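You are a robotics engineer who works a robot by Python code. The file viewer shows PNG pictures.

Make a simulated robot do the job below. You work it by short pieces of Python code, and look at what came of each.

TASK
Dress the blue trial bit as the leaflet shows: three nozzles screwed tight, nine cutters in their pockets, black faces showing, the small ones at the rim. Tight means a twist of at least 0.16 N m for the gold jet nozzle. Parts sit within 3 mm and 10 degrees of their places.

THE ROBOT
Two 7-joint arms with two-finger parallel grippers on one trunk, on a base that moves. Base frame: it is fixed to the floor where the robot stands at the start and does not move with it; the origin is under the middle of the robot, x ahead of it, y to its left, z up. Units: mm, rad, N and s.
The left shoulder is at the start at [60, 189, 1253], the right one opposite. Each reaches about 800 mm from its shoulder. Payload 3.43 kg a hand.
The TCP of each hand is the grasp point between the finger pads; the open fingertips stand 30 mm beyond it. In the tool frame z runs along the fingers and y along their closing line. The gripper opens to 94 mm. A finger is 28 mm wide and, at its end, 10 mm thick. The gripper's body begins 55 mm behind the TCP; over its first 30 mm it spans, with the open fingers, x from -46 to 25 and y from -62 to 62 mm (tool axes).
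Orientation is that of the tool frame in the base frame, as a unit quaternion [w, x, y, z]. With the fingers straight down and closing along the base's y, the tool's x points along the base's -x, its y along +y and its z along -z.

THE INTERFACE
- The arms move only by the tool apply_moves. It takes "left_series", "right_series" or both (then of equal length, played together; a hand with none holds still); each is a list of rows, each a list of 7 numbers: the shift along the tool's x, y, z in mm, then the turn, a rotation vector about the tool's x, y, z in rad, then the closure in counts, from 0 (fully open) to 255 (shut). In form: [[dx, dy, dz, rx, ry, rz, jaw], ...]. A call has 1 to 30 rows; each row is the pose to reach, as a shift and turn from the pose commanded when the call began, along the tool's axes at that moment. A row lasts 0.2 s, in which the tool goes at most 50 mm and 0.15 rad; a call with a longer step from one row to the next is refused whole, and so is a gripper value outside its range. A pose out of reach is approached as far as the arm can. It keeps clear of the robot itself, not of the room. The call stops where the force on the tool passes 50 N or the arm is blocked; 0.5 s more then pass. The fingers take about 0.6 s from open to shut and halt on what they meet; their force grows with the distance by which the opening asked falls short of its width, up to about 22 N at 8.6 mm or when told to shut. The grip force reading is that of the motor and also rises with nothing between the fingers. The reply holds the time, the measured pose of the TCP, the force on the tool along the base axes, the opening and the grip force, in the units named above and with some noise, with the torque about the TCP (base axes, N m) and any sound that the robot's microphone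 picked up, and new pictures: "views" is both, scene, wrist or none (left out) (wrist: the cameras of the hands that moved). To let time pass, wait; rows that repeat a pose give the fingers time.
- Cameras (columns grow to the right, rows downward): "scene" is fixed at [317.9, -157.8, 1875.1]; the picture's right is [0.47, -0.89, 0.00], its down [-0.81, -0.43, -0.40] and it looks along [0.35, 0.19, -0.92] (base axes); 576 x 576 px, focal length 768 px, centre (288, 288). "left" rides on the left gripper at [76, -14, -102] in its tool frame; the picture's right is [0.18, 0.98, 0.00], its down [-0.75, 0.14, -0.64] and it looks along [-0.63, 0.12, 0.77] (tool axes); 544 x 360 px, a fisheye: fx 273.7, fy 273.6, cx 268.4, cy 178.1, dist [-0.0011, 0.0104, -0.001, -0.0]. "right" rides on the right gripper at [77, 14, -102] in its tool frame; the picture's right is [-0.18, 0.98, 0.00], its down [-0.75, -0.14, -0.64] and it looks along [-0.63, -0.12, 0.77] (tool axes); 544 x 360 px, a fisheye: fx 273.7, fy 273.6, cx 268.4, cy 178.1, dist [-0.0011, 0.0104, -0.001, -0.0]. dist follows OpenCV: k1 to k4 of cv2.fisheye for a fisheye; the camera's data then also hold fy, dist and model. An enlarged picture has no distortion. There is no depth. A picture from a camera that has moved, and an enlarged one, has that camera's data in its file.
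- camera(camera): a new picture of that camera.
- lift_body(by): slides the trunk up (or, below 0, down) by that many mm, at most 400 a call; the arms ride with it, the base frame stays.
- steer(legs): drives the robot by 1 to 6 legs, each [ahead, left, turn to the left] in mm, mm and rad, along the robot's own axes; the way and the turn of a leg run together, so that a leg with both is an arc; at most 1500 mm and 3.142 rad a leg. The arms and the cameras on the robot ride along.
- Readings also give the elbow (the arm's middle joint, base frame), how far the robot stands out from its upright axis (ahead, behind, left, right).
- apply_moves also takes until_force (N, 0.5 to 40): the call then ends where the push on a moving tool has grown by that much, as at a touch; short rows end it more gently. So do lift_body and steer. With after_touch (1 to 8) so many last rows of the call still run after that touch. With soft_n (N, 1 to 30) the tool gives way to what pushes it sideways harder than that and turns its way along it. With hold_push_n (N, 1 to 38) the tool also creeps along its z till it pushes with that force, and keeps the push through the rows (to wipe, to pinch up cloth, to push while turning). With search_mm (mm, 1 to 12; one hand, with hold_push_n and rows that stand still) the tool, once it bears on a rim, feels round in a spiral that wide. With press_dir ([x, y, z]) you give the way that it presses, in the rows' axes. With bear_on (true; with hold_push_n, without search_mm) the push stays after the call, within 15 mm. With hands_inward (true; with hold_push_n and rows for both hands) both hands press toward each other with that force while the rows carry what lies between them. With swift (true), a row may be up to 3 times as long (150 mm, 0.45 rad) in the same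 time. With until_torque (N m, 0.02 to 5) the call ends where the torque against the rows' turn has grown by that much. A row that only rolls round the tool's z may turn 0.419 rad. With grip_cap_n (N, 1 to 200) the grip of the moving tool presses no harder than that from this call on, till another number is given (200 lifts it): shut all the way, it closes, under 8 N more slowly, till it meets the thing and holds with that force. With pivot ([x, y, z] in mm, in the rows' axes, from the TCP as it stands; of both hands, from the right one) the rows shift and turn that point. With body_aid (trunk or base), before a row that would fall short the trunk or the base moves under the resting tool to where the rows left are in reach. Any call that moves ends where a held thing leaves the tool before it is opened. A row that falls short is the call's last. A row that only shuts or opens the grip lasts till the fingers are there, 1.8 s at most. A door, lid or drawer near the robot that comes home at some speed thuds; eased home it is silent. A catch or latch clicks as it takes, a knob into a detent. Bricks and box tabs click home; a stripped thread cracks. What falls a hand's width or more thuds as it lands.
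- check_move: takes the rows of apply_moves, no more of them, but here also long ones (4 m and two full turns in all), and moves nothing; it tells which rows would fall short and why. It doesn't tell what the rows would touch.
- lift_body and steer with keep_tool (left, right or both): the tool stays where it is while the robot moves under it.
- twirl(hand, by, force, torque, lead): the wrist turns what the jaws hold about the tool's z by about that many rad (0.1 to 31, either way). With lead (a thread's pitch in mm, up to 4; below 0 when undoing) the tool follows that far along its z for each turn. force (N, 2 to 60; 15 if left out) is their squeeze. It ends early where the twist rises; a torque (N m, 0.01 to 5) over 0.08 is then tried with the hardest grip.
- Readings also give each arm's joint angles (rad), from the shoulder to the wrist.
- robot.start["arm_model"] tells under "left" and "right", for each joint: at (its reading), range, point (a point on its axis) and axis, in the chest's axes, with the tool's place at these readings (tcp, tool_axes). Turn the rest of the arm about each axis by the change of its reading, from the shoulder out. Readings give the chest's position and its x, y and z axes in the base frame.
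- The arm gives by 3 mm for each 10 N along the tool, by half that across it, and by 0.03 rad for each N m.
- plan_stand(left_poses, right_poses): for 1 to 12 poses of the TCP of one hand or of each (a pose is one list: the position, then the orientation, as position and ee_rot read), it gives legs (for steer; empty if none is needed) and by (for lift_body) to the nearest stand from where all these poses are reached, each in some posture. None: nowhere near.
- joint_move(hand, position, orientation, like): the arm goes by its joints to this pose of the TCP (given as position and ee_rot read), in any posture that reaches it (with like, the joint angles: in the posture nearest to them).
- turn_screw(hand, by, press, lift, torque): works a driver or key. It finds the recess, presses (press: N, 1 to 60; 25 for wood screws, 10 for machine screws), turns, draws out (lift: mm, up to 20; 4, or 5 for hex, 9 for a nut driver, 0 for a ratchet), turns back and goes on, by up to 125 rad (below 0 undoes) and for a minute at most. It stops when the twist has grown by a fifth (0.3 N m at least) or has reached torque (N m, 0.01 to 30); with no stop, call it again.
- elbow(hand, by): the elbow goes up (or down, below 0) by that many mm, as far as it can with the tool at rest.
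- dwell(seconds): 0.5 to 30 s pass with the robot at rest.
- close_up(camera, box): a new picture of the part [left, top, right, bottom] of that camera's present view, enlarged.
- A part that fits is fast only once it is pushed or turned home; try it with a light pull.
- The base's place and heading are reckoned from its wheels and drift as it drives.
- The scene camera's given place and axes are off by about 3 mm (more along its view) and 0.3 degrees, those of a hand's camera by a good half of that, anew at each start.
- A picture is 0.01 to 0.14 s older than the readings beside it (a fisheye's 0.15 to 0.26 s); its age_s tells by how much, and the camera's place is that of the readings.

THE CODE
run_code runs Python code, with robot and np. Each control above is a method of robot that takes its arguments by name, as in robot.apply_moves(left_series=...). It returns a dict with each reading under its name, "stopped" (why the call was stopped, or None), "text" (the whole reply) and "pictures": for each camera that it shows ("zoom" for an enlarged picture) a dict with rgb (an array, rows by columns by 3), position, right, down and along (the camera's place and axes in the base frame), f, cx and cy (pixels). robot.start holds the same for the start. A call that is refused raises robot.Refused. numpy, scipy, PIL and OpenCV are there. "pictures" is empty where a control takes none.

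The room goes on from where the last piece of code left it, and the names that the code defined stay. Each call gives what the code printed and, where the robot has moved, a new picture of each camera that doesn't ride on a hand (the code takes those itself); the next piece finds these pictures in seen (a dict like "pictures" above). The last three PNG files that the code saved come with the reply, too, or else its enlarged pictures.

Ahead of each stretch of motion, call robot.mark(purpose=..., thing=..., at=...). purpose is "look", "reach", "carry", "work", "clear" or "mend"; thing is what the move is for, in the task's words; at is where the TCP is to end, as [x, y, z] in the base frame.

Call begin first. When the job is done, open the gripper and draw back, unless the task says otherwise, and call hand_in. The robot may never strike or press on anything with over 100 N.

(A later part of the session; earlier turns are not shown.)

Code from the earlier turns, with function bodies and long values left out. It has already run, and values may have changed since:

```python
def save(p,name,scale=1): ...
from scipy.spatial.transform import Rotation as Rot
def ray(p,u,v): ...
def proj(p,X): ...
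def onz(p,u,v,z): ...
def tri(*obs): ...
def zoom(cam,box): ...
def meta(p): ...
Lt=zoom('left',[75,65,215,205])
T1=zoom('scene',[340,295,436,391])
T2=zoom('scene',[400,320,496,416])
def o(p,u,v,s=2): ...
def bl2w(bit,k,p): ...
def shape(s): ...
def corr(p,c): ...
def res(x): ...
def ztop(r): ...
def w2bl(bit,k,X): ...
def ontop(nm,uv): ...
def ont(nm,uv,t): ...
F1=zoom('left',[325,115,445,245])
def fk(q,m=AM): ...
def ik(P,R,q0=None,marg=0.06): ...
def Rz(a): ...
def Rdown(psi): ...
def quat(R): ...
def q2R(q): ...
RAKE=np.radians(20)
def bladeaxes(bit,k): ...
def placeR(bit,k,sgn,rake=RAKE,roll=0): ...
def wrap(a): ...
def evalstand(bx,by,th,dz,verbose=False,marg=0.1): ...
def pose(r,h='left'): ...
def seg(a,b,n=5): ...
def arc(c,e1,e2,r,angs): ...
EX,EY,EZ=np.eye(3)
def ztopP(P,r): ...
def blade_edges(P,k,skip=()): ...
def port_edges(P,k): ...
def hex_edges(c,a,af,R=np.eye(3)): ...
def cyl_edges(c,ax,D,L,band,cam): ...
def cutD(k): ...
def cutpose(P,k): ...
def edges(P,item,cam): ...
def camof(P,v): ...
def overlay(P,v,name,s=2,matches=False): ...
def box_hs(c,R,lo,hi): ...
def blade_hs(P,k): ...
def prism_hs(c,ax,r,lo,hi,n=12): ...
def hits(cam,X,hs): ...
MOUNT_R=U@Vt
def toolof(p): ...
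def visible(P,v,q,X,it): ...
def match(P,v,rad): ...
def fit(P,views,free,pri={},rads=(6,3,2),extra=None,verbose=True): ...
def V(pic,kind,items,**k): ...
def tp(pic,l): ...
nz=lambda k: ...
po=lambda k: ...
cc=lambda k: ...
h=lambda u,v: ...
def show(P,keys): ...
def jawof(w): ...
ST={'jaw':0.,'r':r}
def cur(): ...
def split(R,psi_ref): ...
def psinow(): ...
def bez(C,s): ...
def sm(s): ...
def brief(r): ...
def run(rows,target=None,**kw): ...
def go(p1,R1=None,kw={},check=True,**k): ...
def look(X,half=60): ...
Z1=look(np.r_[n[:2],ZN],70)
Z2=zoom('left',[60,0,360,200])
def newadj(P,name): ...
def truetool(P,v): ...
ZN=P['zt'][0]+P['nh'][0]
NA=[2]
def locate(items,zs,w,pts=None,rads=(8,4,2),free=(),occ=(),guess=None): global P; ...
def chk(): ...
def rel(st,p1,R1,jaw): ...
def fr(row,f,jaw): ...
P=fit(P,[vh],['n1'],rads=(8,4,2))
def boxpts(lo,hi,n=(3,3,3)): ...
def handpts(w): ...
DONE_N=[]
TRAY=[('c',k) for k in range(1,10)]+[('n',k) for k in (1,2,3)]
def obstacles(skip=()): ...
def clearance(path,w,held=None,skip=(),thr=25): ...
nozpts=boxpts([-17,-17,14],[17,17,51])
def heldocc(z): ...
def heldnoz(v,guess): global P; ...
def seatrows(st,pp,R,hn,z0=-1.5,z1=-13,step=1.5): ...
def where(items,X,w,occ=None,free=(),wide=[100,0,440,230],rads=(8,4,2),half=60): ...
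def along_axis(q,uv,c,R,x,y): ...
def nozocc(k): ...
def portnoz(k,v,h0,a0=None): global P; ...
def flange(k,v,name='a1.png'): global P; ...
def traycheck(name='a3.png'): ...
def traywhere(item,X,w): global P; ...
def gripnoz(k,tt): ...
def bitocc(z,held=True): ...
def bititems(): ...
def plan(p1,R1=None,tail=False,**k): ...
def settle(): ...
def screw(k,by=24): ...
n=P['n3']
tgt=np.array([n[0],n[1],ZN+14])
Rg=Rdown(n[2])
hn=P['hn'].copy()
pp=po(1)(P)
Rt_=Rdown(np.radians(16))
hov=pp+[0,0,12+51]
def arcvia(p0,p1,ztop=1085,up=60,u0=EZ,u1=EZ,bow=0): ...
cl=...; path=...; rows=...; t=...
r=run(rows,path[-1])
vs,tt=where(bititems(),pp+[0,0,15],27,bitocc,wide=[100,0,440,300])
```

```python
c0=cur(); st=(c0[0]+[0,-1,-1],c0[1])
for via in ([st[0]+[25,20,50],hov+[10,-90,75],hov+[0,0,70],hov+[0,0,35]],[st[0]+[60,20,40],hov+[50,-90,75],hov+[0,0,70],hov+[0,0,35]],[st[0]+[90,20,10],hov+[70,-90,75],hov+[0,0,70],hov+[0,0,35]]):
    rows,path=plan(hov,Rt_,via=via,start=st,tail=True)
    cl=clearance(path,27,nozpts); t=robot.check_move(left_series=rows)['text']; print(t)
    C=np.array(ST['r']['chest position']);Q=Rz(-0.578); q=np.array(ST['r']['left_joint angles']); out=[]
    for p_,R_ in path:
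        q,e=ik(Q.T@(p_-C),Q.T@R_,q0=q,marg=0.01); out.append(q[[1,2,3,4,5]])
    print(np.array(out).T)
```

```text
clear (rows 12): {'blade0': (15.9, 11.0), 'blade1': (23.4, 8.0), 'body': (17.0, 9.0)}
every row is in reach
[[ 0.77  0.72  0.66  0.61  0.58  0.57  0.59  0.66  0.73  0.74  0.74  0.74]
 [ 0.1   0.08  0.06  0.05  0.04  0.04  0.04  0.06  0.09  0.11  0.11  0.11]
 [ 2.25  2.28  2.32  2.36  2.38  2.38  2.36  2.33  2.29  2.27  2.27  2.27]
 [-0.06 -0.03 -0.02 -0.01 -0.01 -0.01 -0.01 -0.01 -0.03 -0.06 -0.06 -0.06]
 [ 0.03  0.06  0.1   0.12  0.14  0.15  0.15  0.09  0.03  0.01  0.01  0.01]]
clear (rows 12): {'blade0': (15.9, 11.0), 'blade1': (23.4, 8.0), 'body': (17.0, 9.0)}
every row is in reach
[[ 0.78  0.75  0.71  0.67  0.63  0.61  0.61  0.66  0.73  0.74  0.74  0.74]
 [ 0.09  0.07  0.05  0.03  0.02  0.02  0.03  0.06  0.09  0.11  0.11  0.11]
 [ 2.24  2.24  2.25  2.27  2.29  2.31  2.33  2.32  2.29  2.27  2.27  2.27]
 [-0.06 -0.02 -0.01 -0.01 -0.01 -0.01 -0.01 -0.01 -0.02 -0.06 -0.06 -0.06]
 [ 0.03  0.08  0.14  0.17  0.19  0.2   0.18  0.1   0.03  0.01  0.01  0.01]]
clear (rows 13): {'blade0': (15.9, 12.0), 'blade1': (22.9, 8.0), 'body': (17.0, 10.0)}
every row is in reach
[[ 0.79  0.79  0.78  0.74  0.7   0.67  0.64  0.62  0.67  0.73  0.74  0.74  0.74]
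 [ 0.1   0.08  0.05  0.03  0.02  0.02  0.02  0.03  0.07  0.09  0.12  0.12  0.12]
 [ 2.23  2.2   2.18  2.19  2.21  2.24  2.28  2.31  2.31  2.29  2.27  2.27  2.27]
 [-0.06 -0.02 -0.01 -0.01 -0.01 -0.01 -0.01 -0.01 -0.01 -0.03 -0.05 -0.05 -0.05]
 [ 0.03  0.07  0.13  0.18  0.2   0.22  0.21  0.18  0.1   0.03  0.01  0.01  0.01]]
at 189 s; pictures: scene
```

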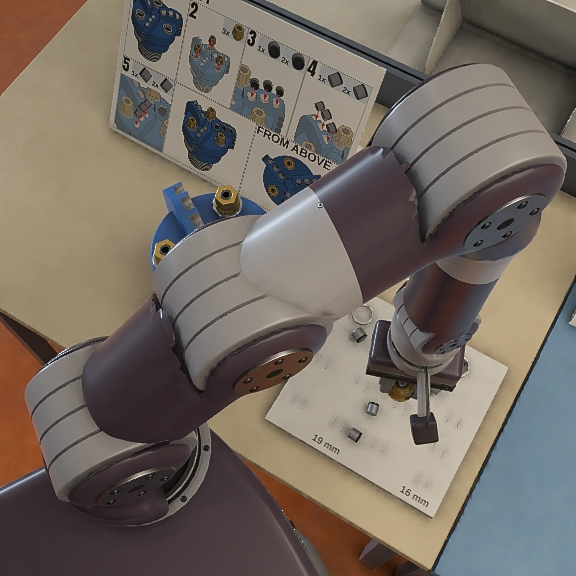

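```python
rows,path=plan(hov,Rt_,via=[st[0]+[60,20,40],hov+[50,-90,75],hov+[0,0,70],hov+[0,0,35]],start=st,tail=True)
robot.mark(purpose='carry',thing='gold jet nozzle',at=(pp+[0,0,46]).round().tolist())
r=run(rows,path[-1])
vs,tt=where(bititems(),pp+[0,0,15],27,bitocc,wide=[100,0,440,300]); print('true-hov',tt[0]-hov,Rot.from_matrix(tt[1]@Rt_.T).as_rotvec()*1000)
vh=heldnoz(vs[0],hn); overlay(P,vs[0],'a1.png',1); overlay(P,vs[1],'a2.png',1)
```

```text
t 192.4 stop None pos [659.6, 86.2, 1029.8] F [-0.4, -0.5, -1.4] T [0.02, 0.0, -0.02] w 26.8 gf 22.1 q [0.78, 0.702, 0.162, 2.246, -0.133, 0.03, 0.211] chest [222.5, -97.7, 1306.4]
    {"left joints allow a turn about the tool's z of": [5.934, -5.76]}
    err [0.59 0.32 3.04] rot mrad [ 5.32 -2.29 -1.32] read-cam [ 1.74  0.31 -0.84]
fit [(22, 0.05), (179, 0.24)]
a21 [ 1.58  0.85 -1.37 -0.69  0.41 -2.09] +- [0.41 0.37 0.23 2.16 2.25 1.01]
true-hov [2.2  0.95 1.62] [ 4.62 -1.88 -3.41]
fit [(14, 0.09)]
held [ 0.74  0.65 14.33  0.  ]
at 192 s; pictures: scene, a1.png, a2.png
```

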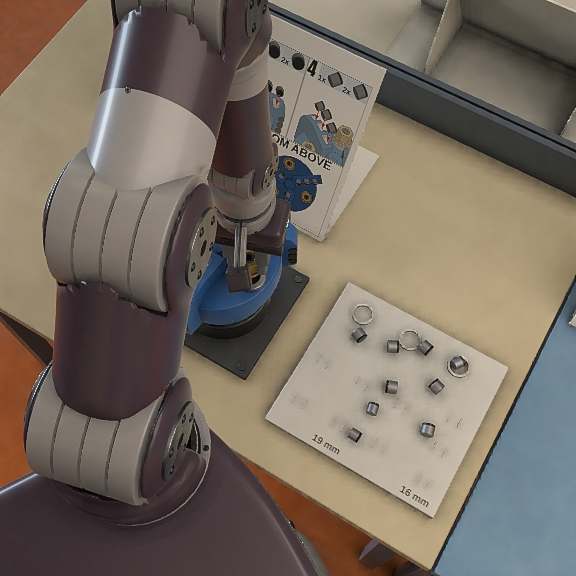

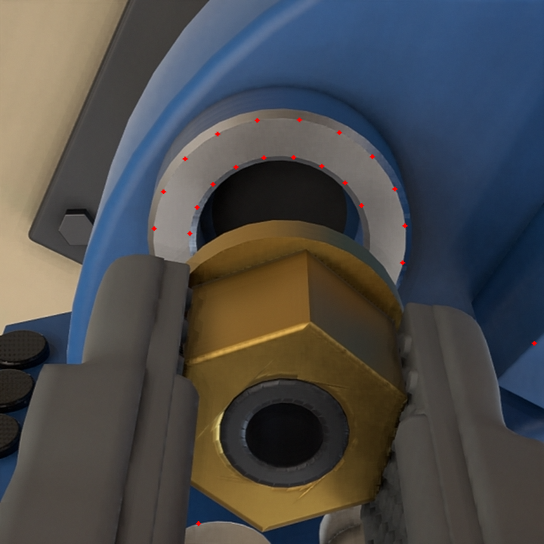

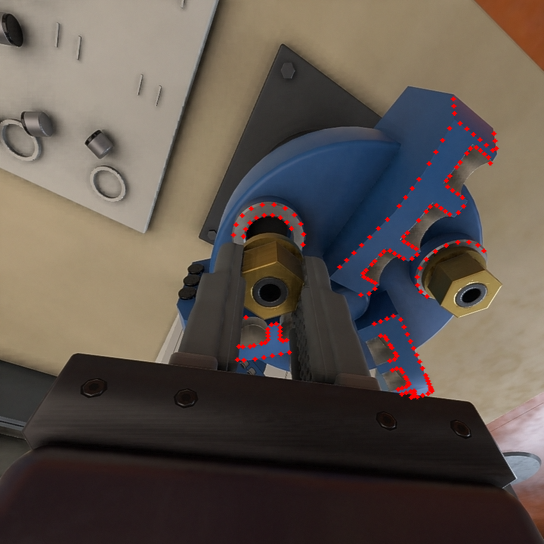

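```python
r=robot.elbow(hand='left',by=-25); ST['r']=r; brief(r)
vs,tt=where(bititems(),pp+[0,0,15],27,bitocc,wide=[100,0,440,300]); print('true-hov',tt[0]-hov,Rot.from_matrix(tt[1]@Rt_.T).as_rotvec()*1000)
vh=heldnoz(vs[0],hn); hn=P['hn'].copy(); hn[1]=0.25
save(vs[0]['pic'],'a1.png')
```

```text
t 194.1 stop None pos [659.3, 86.0, 1029.5] F [-0.5, -0.3, -1.2] T [0.02, -0.01, 0.04] w 26.8 gf 22.0 q [0.78, 0.122, 1.082, 1.653, -0.017, 0.279, 0.094] chest [221.6, -97.5, 1303.3]
fit [(21, 0.08), (172, 0.24)]
a22 [ 1.35  0.26  1.31  0.41 -2.14 -1.98] +- [0.42 0.38 0.24 2.2  2.27 1.03]
true-hov [1.91 0.29 4.25] [ 6.67 -4.35 -3.15]
fit [(10, 0.12)]
held [ 0.97  1.02 14.39 -0.  ]
at 194 s; pictures: scene, a1.png
```

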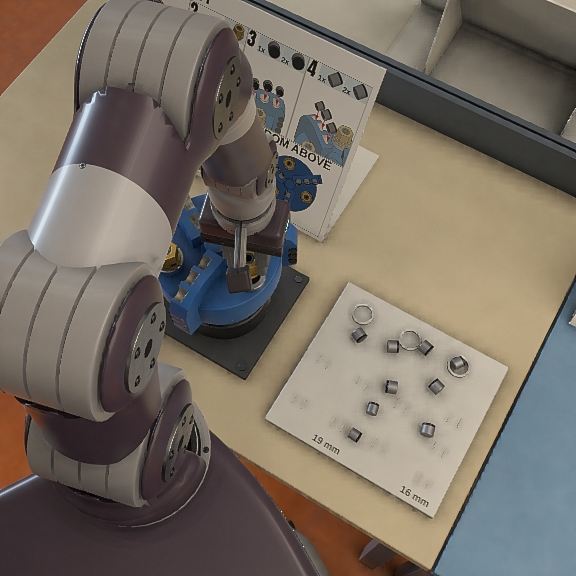

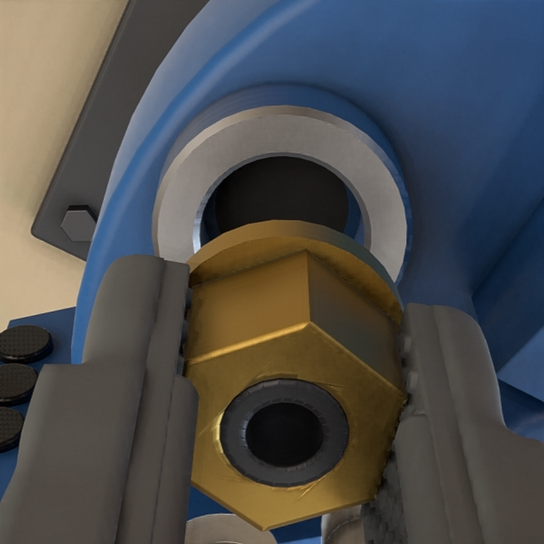

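```python
def visible(P,v,q,X,it):
    cam=q['position']; u=proj(q,X); h,w=v['pic']['rgb'].shape[:2]
    ok=(u[:,0]>6)&(u[:,0]<w-6)&(u[:,1]>6)&(u[:,1]<h-6)&((X-cam)@q['along']>0)
    H=([] if v.get('noblade') else [blade_hs(P,k) for k in range(3)])+list(v.get('occ',[]))
    if v['kind']=='hand':
        c,R=truetool(P,v) if v.get('adj') else toolof(v['pic']); w2=v.get('w',94)/2
        H.append(box_hs(c,R,[-48,-66,-95],[21,66,-53]))
        for sg in(1,-1):
            ys=sorted([sg*(w2-0.7),sg*(w2+11.5)]);H.append(box_hs(c,R,[-15,ys[0],0],[15,ys[1],31]))
            ys=sorted([sg*(w2-2),sg*(w2+19)]);H.append(box_hs(c,R,[-15,ys[0],-60],[15,ys[1],12]))
    for hs in H: ok&=~hits(cam,X,hs)
    return ok
vh=heldnoz(vs[0],[0.44,0.19,14.5,0]); hn=P['hn'].copy(); hn[1]=0.25
rows,base=seatrows(tt,pp,Rt_,hn,z1=-10,step=1.3)
r=run(rows,until_force=6)
vs,tt=where(bititems(),pp+[0,0,15],27,bitocc,wide=[100,0,440,300]); print('true-base',tt[0]-base,Rot.from_matrix(tt[1]@Rt_.T).as_rotvec()*1000)
vh=heldnoz(vs[0],hn); print('top over port',tt[0][2]-P['hn'][2]-pp[2]); overlay(P,vh,'a1.png',1)
```

```text
fit [(12, 0.16)]
held [ 1.06  1.   14.21 -0.  ]
t 196.4 stop stopped in row 8 (left hand): the force on the tool changed by as much as was asked; the commanded pose now lies on the row's line, as far along as the tool got pos [659.0, 85.0, 1010.3] F [1.3, 1.3, -2.1] T [0.12, -0.08, -0.01] w 26.8 gf 21.5 q [0.784, 0.185, 1.101, 1.618, 0.014, 0.239, 0.059] chest [223.2, -97.3, 1301.8]
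    {"left joints allow a turn about the tool's z of": [2.967, -2.967], 'stopped in row 8 (left hand)': "the force on the tool changed by as much as was asked; the commanded pose now lies on the row's line, as far along as the tool got"}
fit [(10, 0.16), (141, 0.23)]
a23 [ 0.    0.34 -0.7   0.34  0.08 -1.28] +- [0.36 0.38 0.26 2.53 2.11 1.22]
true-base [-0.16 -0.01 -5.67] [-2.44  0.94 -3.1 ]
fit [(14, 0.35)]
held [ 1.42  0.69 13.68  0.  ]
top over port 31.67125153055872
at 196 s; pictures: scene, a1.png
```

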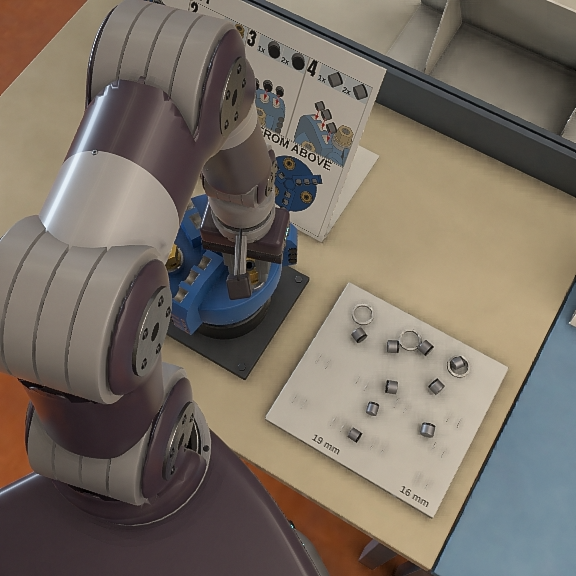

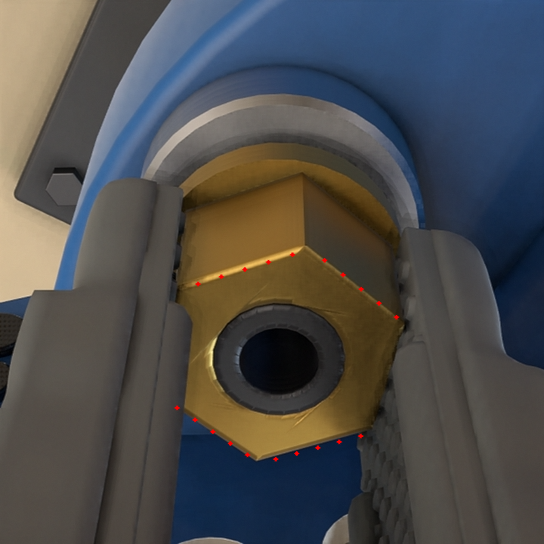

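```python
r,vs,tt=screw(1)
```

```text
t 267.0 stop the twist at the wrist rose to the torque asked for pos [656.8, 84.7, 1005.8] F [-0.4, -0.5, -0.3] T [0.02, -0.02, -0.02] w 41.7 gf 0.0 q [0.796, 0.414, 0.773, 1.841, 0.168, 0.126, 0.955] chest [222.7, -97.8, 1301.9]
    {'left_mean force': [-0.15, -0.04, -0.21], 'right_mean force': [0.09, 0.35, 0.15], 'fingers rolled': 18.797, 'strokes': 9}
fit [(17, 0.41), (94, 0.22)]
a24 [ 2.47 -1.77 -0.6  -0.85 -0.12 -2.35] +- [0.41 0.42 0.35 3.15 2.26 1.57]
[-0.02 -2.   40.93]
nozzle top over port [-0.13  0.01 24.65] yaw 76.2 rel. to tool -0.2 score 17.3 tips below top 13.7
fit [(48, 0.23)]
fl [17.08  5.29  0.17] +- [0.04 0.14 0.15]
at 267 s; pictures: scene, a1.png
```

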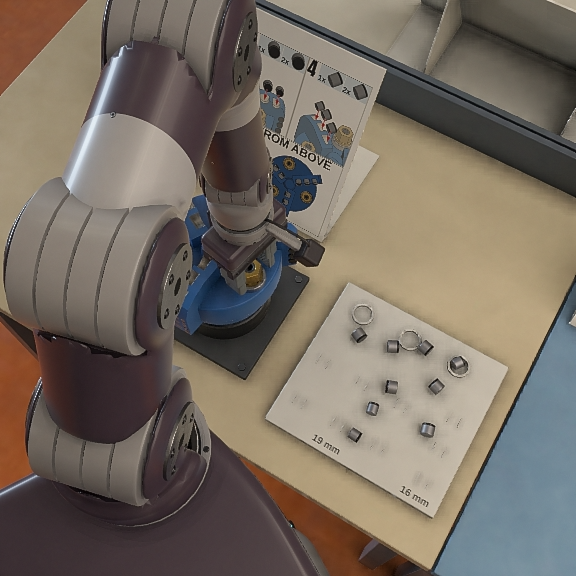

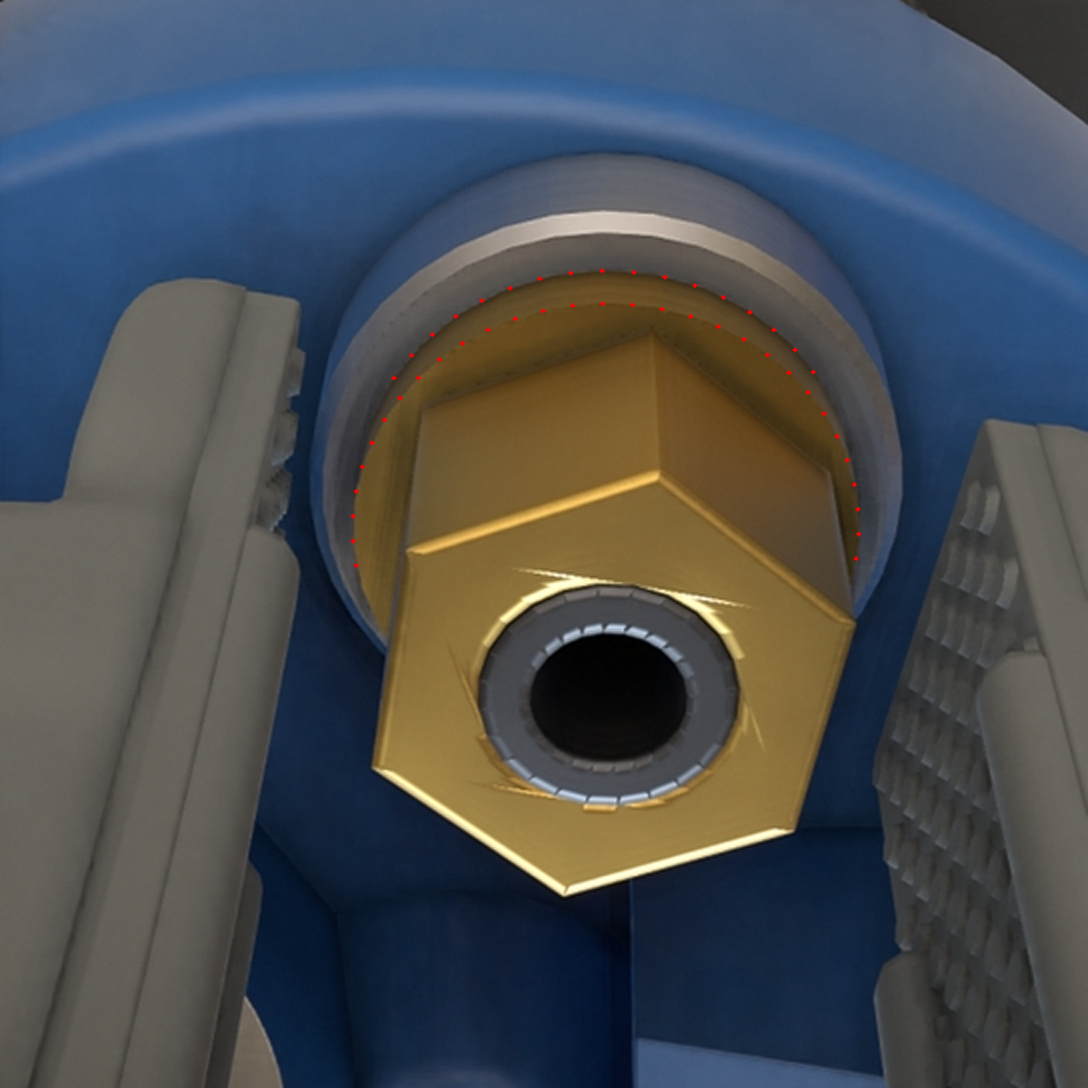

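```python
DONE_N.append(1)
va=traycheck(None); Sa2=va['pic']
U1=zoom('scene',[285,325,395,435]);U2=zoom('scene',[360,385,470,495]); U3=zoom('scene',[340,290,480,430])
q=camof(P,va); zt=P['zt'][0]
ribs0=[(139,424),(199,449),(381,548),(435,581),(615,683),(675,717),(936,771),(997,805),(233,793),(292,828),(477,935),(537,970),(840,953),(903,988),(748,1135),(50,690)]
RB=np.array([onz(q,u/2,v/2,zt+1.5)[:2] for u,v in ribs0]); print(RB)
qq=corr(T1,P['cs']); q2=corr(T2,P['cs'])
RG=np.array([onz(qq,277/2,226/2,zt+3)[:2],onz(qq,843/2,535/2,zt+3)[:2],onz(q2,706/2,550/2,zt+3)[:2]]); print(RG)
print(np.linalg.norm(onz(qq,143/2,226/2,zt+3)-onz(qq,412/2,226/2,zt+3))/2,np.linalg.norm(onz(qq,168/2,226/2,zt+3)-onz(qq,387/2,226/2,zt+3))/2)
a,b=onz(qq,234/2,968/2,zt+1.5),onz(qq,173/2,1079/2,zt+1.5); print(np.linalg.norm(a-b),np.degrees(np.arctan2(*(a-b)[1::-1])))
P['rb']=RB.ravel().copy(); P['rg']=RG.ravel().copy(); P['rs']=np.array([np.radians(-2.5),8.0,0.95,1.5,16.7,13.7,3.0])
def ribfn(Q,cam):
    a,hl,hw,hh=Q['rs'][:4]; e=np.array([np.cos(a),np.sin(a),0]); f=np.array([-e[1],e[0],0]); C=np.c_[Q['rb'].reshape(-1,2),np.full(len(Q['rb'])//2,Q['zt'][0]+hh)]
    L=np.array([s*hl*e+t*hw*f for s in(-.6,0,.6) for t in(-1,1)]+[hl*e,-hl*e]); T=np.array([e]*6+[f,f])
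    return (C[:,None]+L[None]).reshape(-1,3),np.tile(T,(len(C),1))
def ringfn(Q,cam):
    E=[arc(np.r_[c,Q['zt'][0]+Q['rs'][6]],EX,EY,r_,np.arange(16)*np.pi/8) for c in Q['rg'].reshape(-1,2) for r_ in Q['rs'][4:6]]
    return np.vstack([e[0] for e in E]),np.vstack([e[1] for e in E])
FIX=[('f','rib',ribfn),('f','ring',ringfn)]
def cutocc(): return [prism_hs(*cutpose(P,k),cutD(k)/2-0.1,-7.5,7.5) for t,k in TRAY if t=='c']
vU=[V(u,'scene',FIX,occ=cutocc()) for u in (U1,U2,U3)]
P=fit(P,vU,['rb','rg'],rads=(5,3,1.5))
vh2=[V(Z2,'hand',FIX,w=48,adj='a2',occ=cutocc()+[prism_hs(np.array([633.7,-77.2,zt]),EZ,18,0,38),prism_hs(np.array([590.3,-54.7,zt]),EZ,18,0,38),prism_hs(np.array([578.3,-187.4,zt]),EZ,18,0,38)])]
P=fit(P,vU+vh2,['rb','rg','rs'],{'rs':(P['rs'].copy(),np.array([.02,1,.2,.7,.5,.5,1]))},rads=(2,1.5)); show(P,['rs','rb','rg'])
overlay(P,vU[0],'a1.png',1.5); overlay(P,vh2[0],'a2.png',2)
```

```text
tray match {'c1': 0.9, 'c2': 0.73, 'c3': 0.88, 'c4': 0.73, 'c5': 0.98, 'c6': 0.76, 'c7': 0.83, 'c8': 0.85, 'c9': 0.93}
[[ 650.44  -24.52]
 [ 651.75  -40.38]
 [ 650.45  -90.64]
 [ 649.26 -105.79]
 [ 647.11 -154.79]
 [ 646.4  -170.93]
 [ 664.02 -230.96]
 [ 663.38 -246.96]
 [ 579.79  -86.56]
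 [ 578.96 -102.65]
 [ 576.97 -152.19]
 [ 576.27 -168.09]
 [ 613.59 -228.66]
 [ 613.12 -244.92]
 [ 565.15 -227.24]
 [ 581.19  -36.67]]
[[ 747.85  -51.1 ]
 [ 744.26 -131.65]
 [ 741.06 -212.09]]
17.048832070737944 13.879904173020392
16.17637678209675 -1.0526264273288803
fit [(55, 0.28), (75, 0.46), (146, 0.47)]
fit [(55, 0.14), (75, 0.08), (147, 0.24), (147, 0.23)]
rs [-0.04  7.76  0.84  2.   16.86 13.69  4.79] +- [0.01 0.04 0.02 0.14 0.06 0.06 0.28]
rb [ 650.81  -24.12  651.96  -40.25  649.87  -89.56  649.2  -105.65  647.1  -154.9   646.45 -170.98  664.06 -231.16  663.29 -247.24  579.54  -86.58  578.85
 -102.68  576.83 -152.    576.16 -168.09  613.82 -229.08  613.11 -245.16  563.53 -226.96  581.57  -37.34] +- [0.31 0.12 0.22 0.12 0.18 0.09 0.16 0.08 0.16 0.09 0.16 0.08 0.16 0.09 0.17 0.09 0.17 0.1  0.16 0.09 0.16 0.09 0.2  0.1  0.18 0.1  0.2  0.11 0.19 0.11 0.21
 0.12]
rg [    747.07     -51.34     743.69 -131715.04  740291.83 -212270.25] +- [  0.16   0.11   0.16 109.91 160.95 117.38]
at 267 s; pictures: a1.png, a2.png
```

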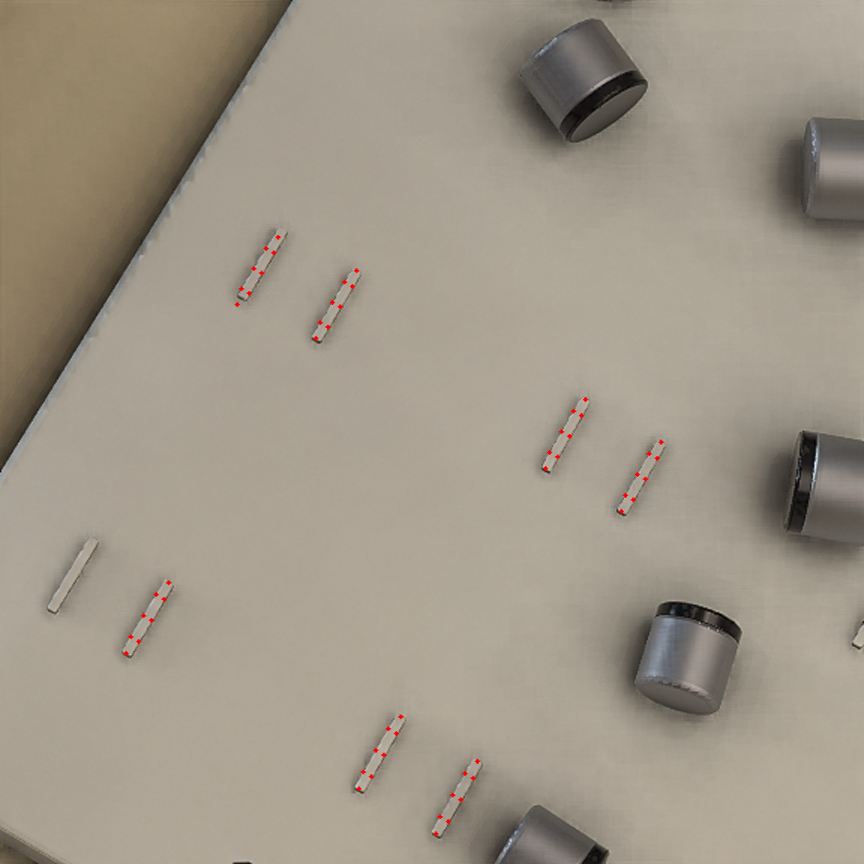

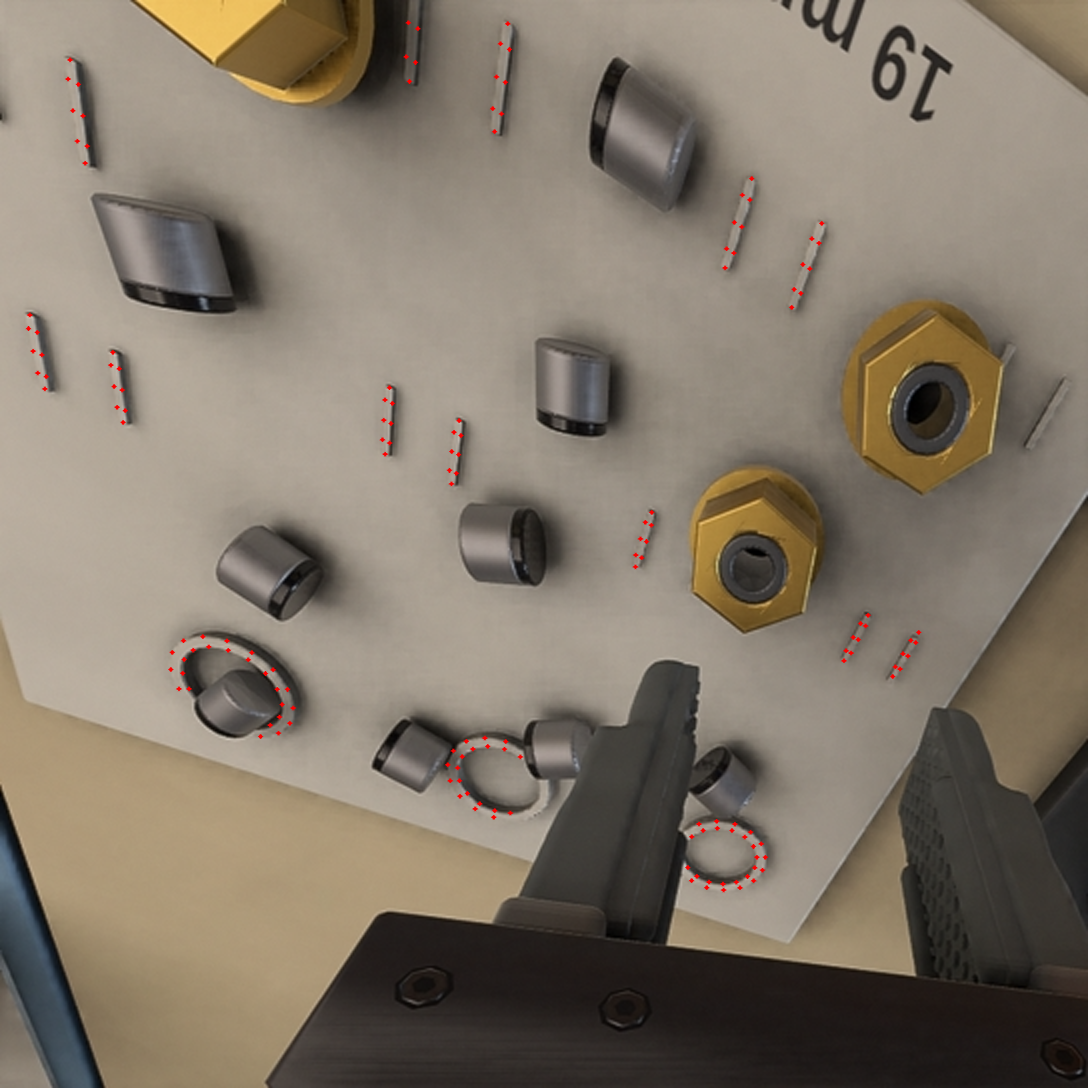

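```python
P['rb'][0]=652.65; P['rb'][28]=565.2
SF=zoom('scene',[228,250,276,298]); save(SF,'a1.png',2)
c,R=tt
FA=look(c+R@[7,-21,28],23); FB=look(c+R@[0,21,30],23)
save(FA,'a2.png',2); save(FB,'a3.png',2)
for sx,sy in((1,1),(-1,1),(1,-1),(-1,-1)):
    X=c+R@np.array([sx*13.55,sy*20.95,30]); print(sx,sy,proj(corr(SF,P['cs']),X)*2,[proj(camof(P,dict(pic=F,kind='hand',adj=vs[0]['adj'])),X)*2 for F in (FA,FB)])
```

```text
1 1 [479.48 961.83] [array([1853.76,  654.75]), array([729.56, 306.55])]
-1 1 [112.75 656.24] [array([1660.99, 1257.91]), array([536.79, 909.71])]
1 -1 [1011.77  433.16] [array([686.23, 453.11]), array([-437.97,  104.91])]
-1 -1 [645.43 135.49] [array([ 614.08, 1096.88]), array([-510.12,  748.68])]
at 267 s; pictures: a1.png, a2.png, a3.png
```

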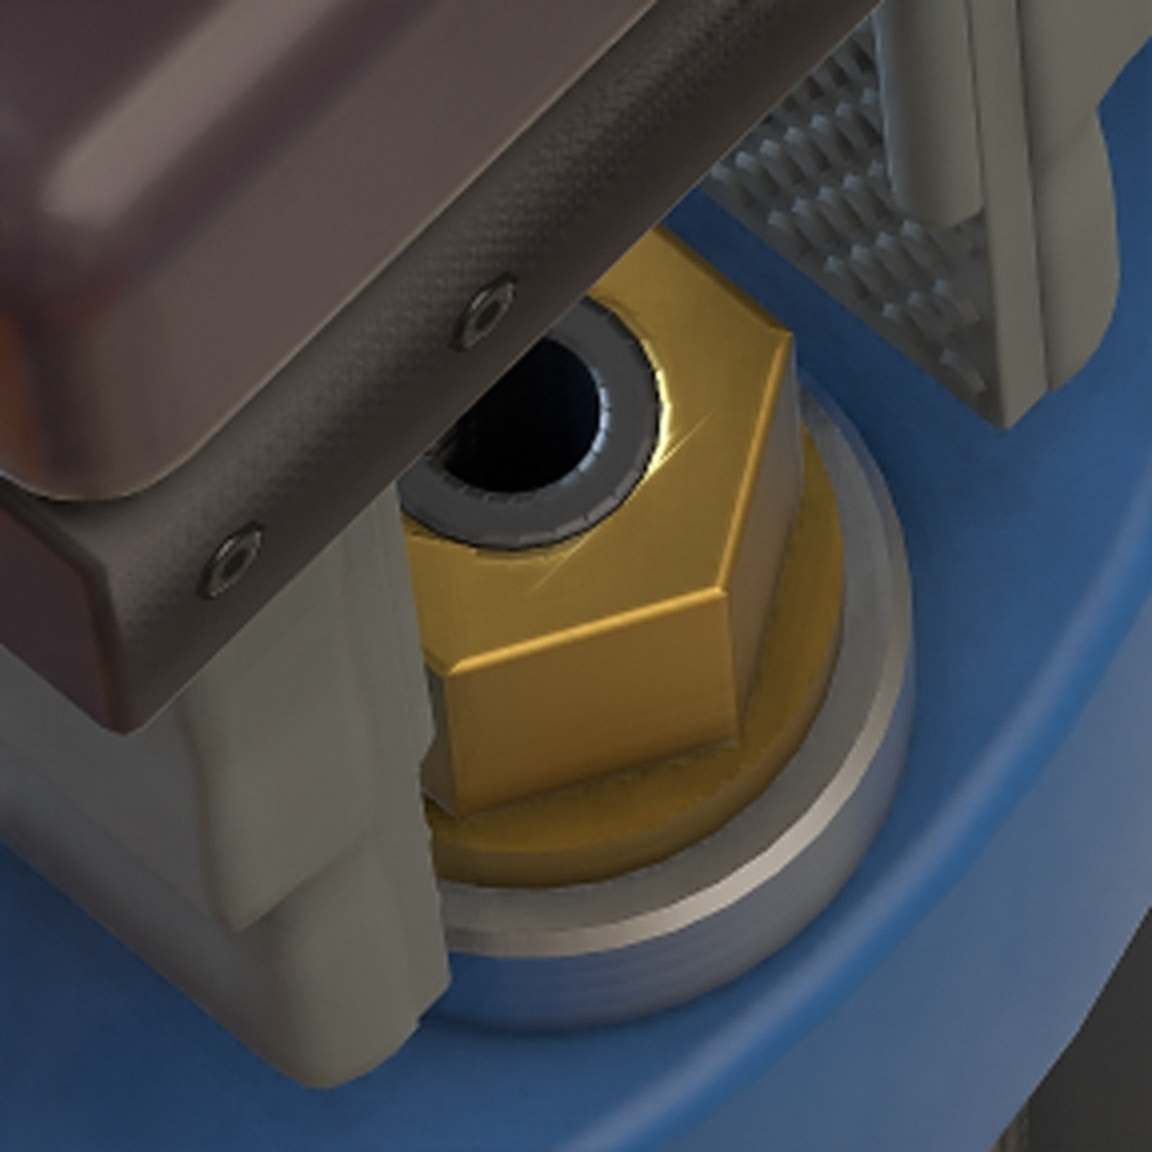

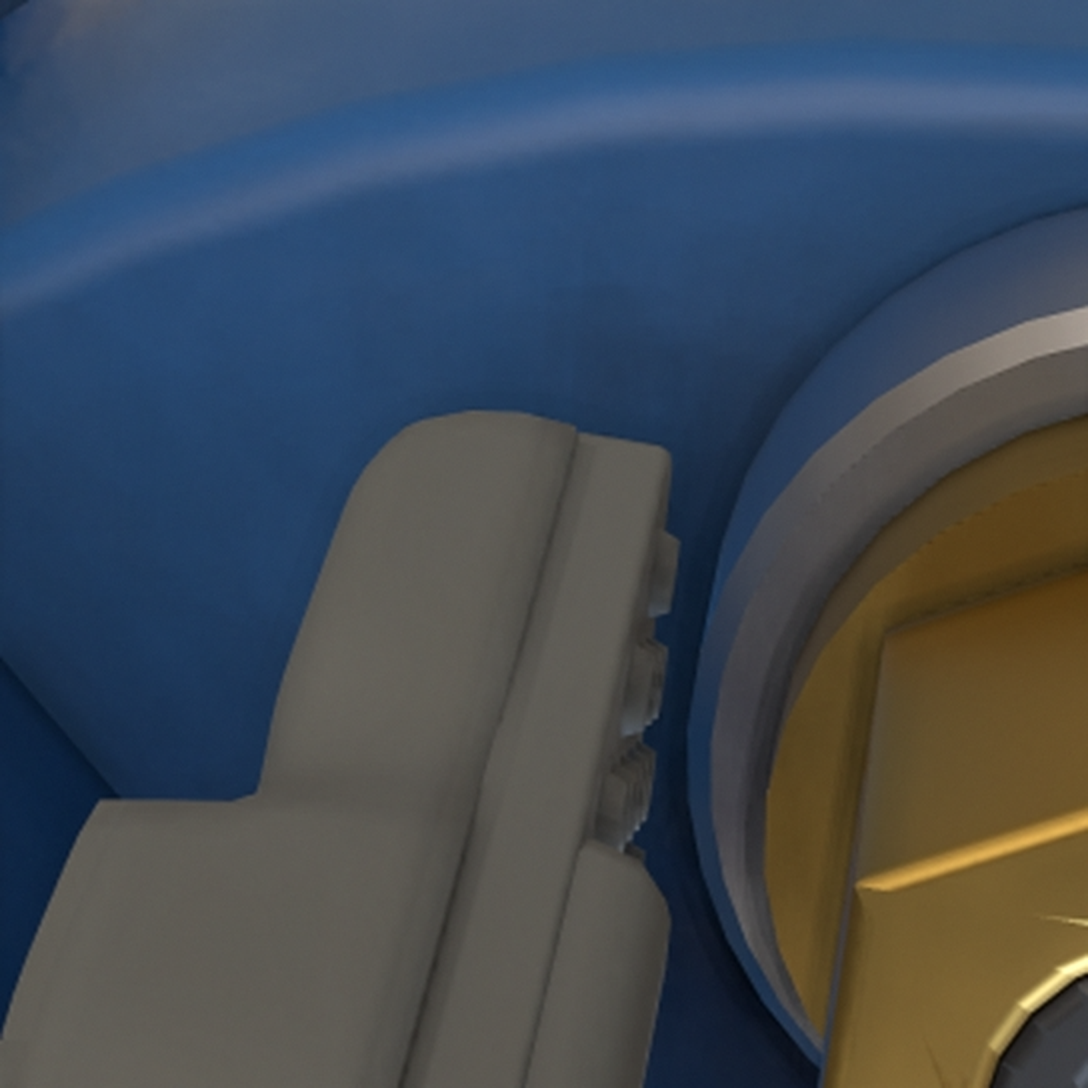

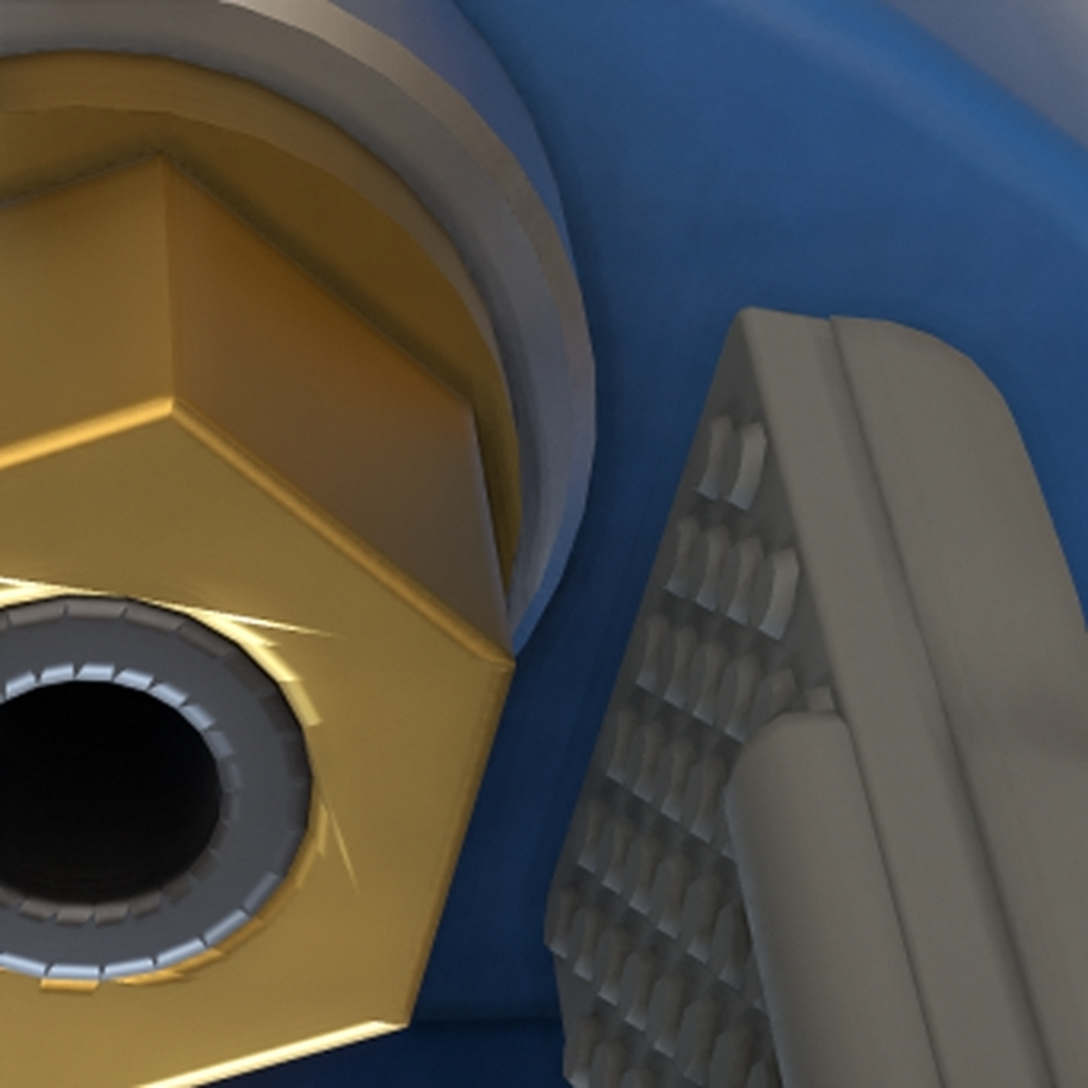

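```python
qa,qb=[camof(P,dict(pic=F,kind='hand',adj=vs[0]['adj'])) for F in (FA,FB)]
# refine the scene camera locally on the port and bit in its present picture
Sx=zoom('scene',[195,215,305,325]); 
def hexon(k): return lambda Q,cam: hex_edges(po(k)(Q)+[0,0,24.6],Q['pn'][3],26.9)
qs=corr(SF,P['cs'])
for nm,s_,q_,u_ in (('-y',(1004,431),qa,(672,448)),('+y',(450,985),qb,(742,306))):
    X,e=tri((qs,s_[0]/2,s_[1]/2),(q_,u_[0]/2,u_[1]/2)); print(nm,R.T@(X-c),e)
for nm,s_,q_,u_ in (('hex near corner',(724,590),qb,(173,402)),('hex +y corner',(450,668),qb,(513,663)),('hex -y corner',(792,333),qa,(858,887)),('hex foot',(738,745),qb,(160,152))):
    X,e=tri((qs,s_[0]/2,s_[1]/2),(q_,u_[0]/2,u_[1]/2)); print(nm,R.T@(X-c),X-po(1)(P),np.linalg.norm((X-po(1)(P))[:2]).round(2),e)
# scale from two openings, hand camera only
def tl(pic,uv,z=30):
    q=camof(P,dict(pic=pic,kind='hand')); c_,R_=toolof(pic); o_,d=ray(q,uv[0]/2,uv[1]/2); a=R_.T@(o_-c_); b=R_.T@d; return a+b*(z-a[2])/b[2]
print('94',tl(F1,(236,166)),tl(F1,(115,440)),tl(Lt,(908,406)))
print('48.4',tl(Z1,(902,703)),tl(Z1,(809,993)),tl(Z1,(267,592)))
print('41.7',tl(FB,(742,306)),tl(FB,(543,915)),tl(FA,(672,448)))
save(Sx,'a1.png',0.5)
```

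```text
-y [ 12.28 -21.63  32.62] [0.1, 0.1]
+y [12.29 22.14 32.79] [0.01, 0.01]
hex near corner [13.23  0.41 16.67] [ -3.66 -15.12  24.57] 15.56 [0.08, 0.08]
hex +y corner [ 5.89 13.66 15.89] [-14.81  -4.85  25.22] 15.58 [0.17, 0.17]
hex -y corner [  5.61 -13.06  16.51] [ 11.22 -10.88  24.52] 15.63 [0.04, 0.04]
hex foot [12.78  0.44 36.33] [ -3.74 -15.09   4.91] 15.55 [0.09, 0.09]
94 [13.61 46.95 30.  ] [-13.36  47.11  30.  ] [ 13.66 -47.15  30.  ]
48.4 [13.53 24.56 30.  ] [-14.84  24.98  30.  ] [ 13.64 -24.66  30.  ]
41.7 [13.65 21.38 30.  ] [-13.76  21.26  30.  ] [ 13.65 -21.45  30.  ]
at 267 s; pictures: a1.png
```

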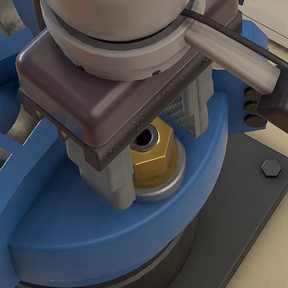

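```python
P['he']=P['he'].copy(); P['he'][:3]+=MOUNT_R.T@np.array([1.5,0,-2.6])
G=np.array([0.8,-0.2,-3.6])
def locate(items,zs,w,rads=(8,4,2),free=(),occ=(),verbose=True):
    global P
    NA[0]+=1; a=newadj(P,'a%d'%NA[0]); P[a][:3]=G
    vs=[V(z,'hand',list(items),w=w,adj=a,occ=list(occ)) for z in zs]
    P=fit(P,vs,[a]+list(free),{a:(P[a].copy(),np.array([1.5,1.5,1.5,.004,.004,.004]))},rads=rads); show(P,[a]+list(free)); return vs
pz=P['pz'].copy()
for i in range(9): pz[i]=ztopP(P,P['pr'][i])-(9.62 if i%3==2 else 11.17)
P['pz']=pz; print(pz)
pp=po(1)(P)
vs,tt=where(bititems(),pp+[0,0,15],41.7,lambda z:bitocc(z,False),wide=[100,0,440,300]); print(tt[0]-pp)
print('check tip',[tt[1].T@(tri((qs,s_[0]/2,s_[1]/2),(camof(P,dict(pic=F,kind='hand',adj=vs[0]['adj'])),u_[0]/2,u_[1]/2))[0]-tt[0]) for s_,F,u_ in (((1004,431),FA,(672,448)),((450,985),FB,(742,306)))])
def pocket(k,j):
    D=16. if j==2 else 19.; er,et=bladeaxes(P['bit'],k); ax=et*np.cos(RAKE)+EZ*np.sin(RAKE); u=-et*np.sin(RAKE)+EZ*np.cos(RAKE)
    d=P['pd'][j]; bb=bl2w(P['bit'],k,[P['pr'][3*k+j],-d,P['pz'][3*k+j]-d*np.tan(RAKE)])
    return bb+u*D/2+ax*8.0,ax,u,er
def release(k,j,sgn,hc,roll,gap=1.7,marg=0.4):
    c,ax,u,er=pocket(k,j); R=placeR(P['bit'],k,sgn,roll=roll)
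    F=np.vstack([boxpts([-14,s*8,30],[14,s*(10.5+10.5),30],(15,4,1)) for s in(1,-1)])
    for lift in np.arange(0,20,0.1):
        p=c+gap*ax+lift*u-R@hc; W=np.array([w2bl(P['bit'],k,x) for x in p+F@R.T])
        m=(W[:,1]<0.5)&(W[:,1]>P['shape'][1]-0.5)
        if np.all(W[m,2]-ztopP(P,W[m,0])>marg): break
    return p,R,lift
SG={1:-1,2:-1,0:1}
JOBS=[(1,1,0),(3,1,1),(8,1,2),(2,2,0),(9,2,1),(4,2,2),(5,0,0),(6,0,1),(7,0,2)]
C=np.array(ST['r']['chest position']);Q=Rz(-0.578); print(C)
BEST={}
for ck,k,j in JOBS:
    hc=np.array([0,0,30+cutD(ck)/2-5.]); ls={rl:release(k,j,SG[k],hc,np.radians(rl))[2] for rl in range(-20,26,3)}
    rl=min(ls,key=lambda a:ls[a]+0.02*abs(a)); BEST[(k,j)]=np.radians(rl); p,R,lift=release(k,j,SG[k],hc,np.radians(rl))
    q,e=ik(Q.T@(p-G-C),Q.T@R,q0=ST['r']['left_joint angles'],marg=0.03); q2,e2=ik(Q.T@(p-G-C-R[:,2]*40),Q.T@R,q0=q,marg=0.03)
    c,ax=cutpose(P,ck); ps=np.arctan2(*(SG[k]*ax)[1::-1])-np.pi/2
    q3,e3=ik(Q.T@(c+[0,0,34]-G-C),Q.T@Rdown(ps),q0=ST['r']['left_joint angles'],marg=0.03)
    print(ck,k,j,'roll',rl,'lift',round(lift,1),'lift at 0:',round(ls[1],1),q,round(e,1),round(e2,1),'| pick',q3,round(e3,1))
```

```text
[ 8.4  14.82 10.96  7.35 14.23 12.55  7.9  14.77 11.67]
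fit [(18, 0.29), (99, 0.19)]
a25 [ 2.82 -0.53 -3.42  0.45 -0.51 -1.61] +- [0.38 0.39 0.32 2.93 2.13 1.52]
[ 0.31 -0.63 38.21]
check tip [array([ 13.79, -21.63,  29.98]), array([13.77, 22.14, 30.19])]
[ 222.7  -97.8 1301.9]
1 1 0 roll -14 lift 5.8 lift at 0: 8.4 [ 1.05  0.77  0.4   1.59 -2.78 -0.76  1.32] 0.0 0.0 | pick [ 0.32  1.12  0.65  1.29 -0.01  0.08 -0.22] 0.0
3 1 1 roll -14 lift 5.8 lift at 0: 6.5 [ 0.98  0.76  0.39  1.6  -2.75 -0.77  1.36] 0.0 0.0 | pick [ 0.11  1.25  0.5   1.11 -0.    0.28  0.18] 0.0
8 1 2 roll 7 lift 7.4 lift at 0: 8.9 [ 0.71  0.76  0.47  1.41 -0.    0.87 -1.25] 0.0 0.0 | pick [-0.07  0.98  0.9   1.47  0.   -0.21  0.55] 0.0
2 2 0 roll -14 lift 5.8 lift at 0: 8.4 [ 1.18  0.41  0.75  1.98 -0.53 -0.42  0.98] 0.0 0.0 | pick [ 0.19  1.16  0.6   1.22 -0.    0.16  0.83] 0.0
9 2 1 roll -8 lift 5.8 lift at 0: 6.0 [ 1.25  0.65  0.34  2.07 -1.03 -0.32  1.4 ] 0.0 0.0 | pick [-0.18  1.12  0.66  1.28 -0.    0.09  2.54] 0.0
4 2 2 roll 13 lift 7.3 lift at 0: 9.5 [ 1.34  0.64  0.69  1.33  0.6   0.73 -0.29] 0.0 0.0 | pick [ 0.    1.34  0.41  1.02 -0.    0.38  1.5 ] 0.0
5 0 0 roll -14 lift 5.8 lift at 0: 8.4 [ 0.69  0.43  0.79  1.71 -0.78  0.55  0.63] 0.0 0.0 | pick [-0.04  1.2   0.55  1.17 -0.    0.21  0.24] 0.0
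6 0 1 roll 1 lift 5.9 lift at 0: 5.9 [ 0.73 -0.22  1.47  1.64 -1.13  0.38  0.88] 0.0 0.0 | pick [ 0.05  1.08  0.71  1.32 -0.01  0.03  0.85] 0.0
7 0 2 roll 16 lift 7.3 lift at 0: 10.1 [ 0.87  0.29  0.94  2.26  0.32 -0.77 -0.67] 0.0 0.0 | pick [ 0.01  1.03  0.8   1.41  0.   -0.09 -0.83] 0.0
at 267 s; pictures: 208_zoom.png, 209_zoom.png
```

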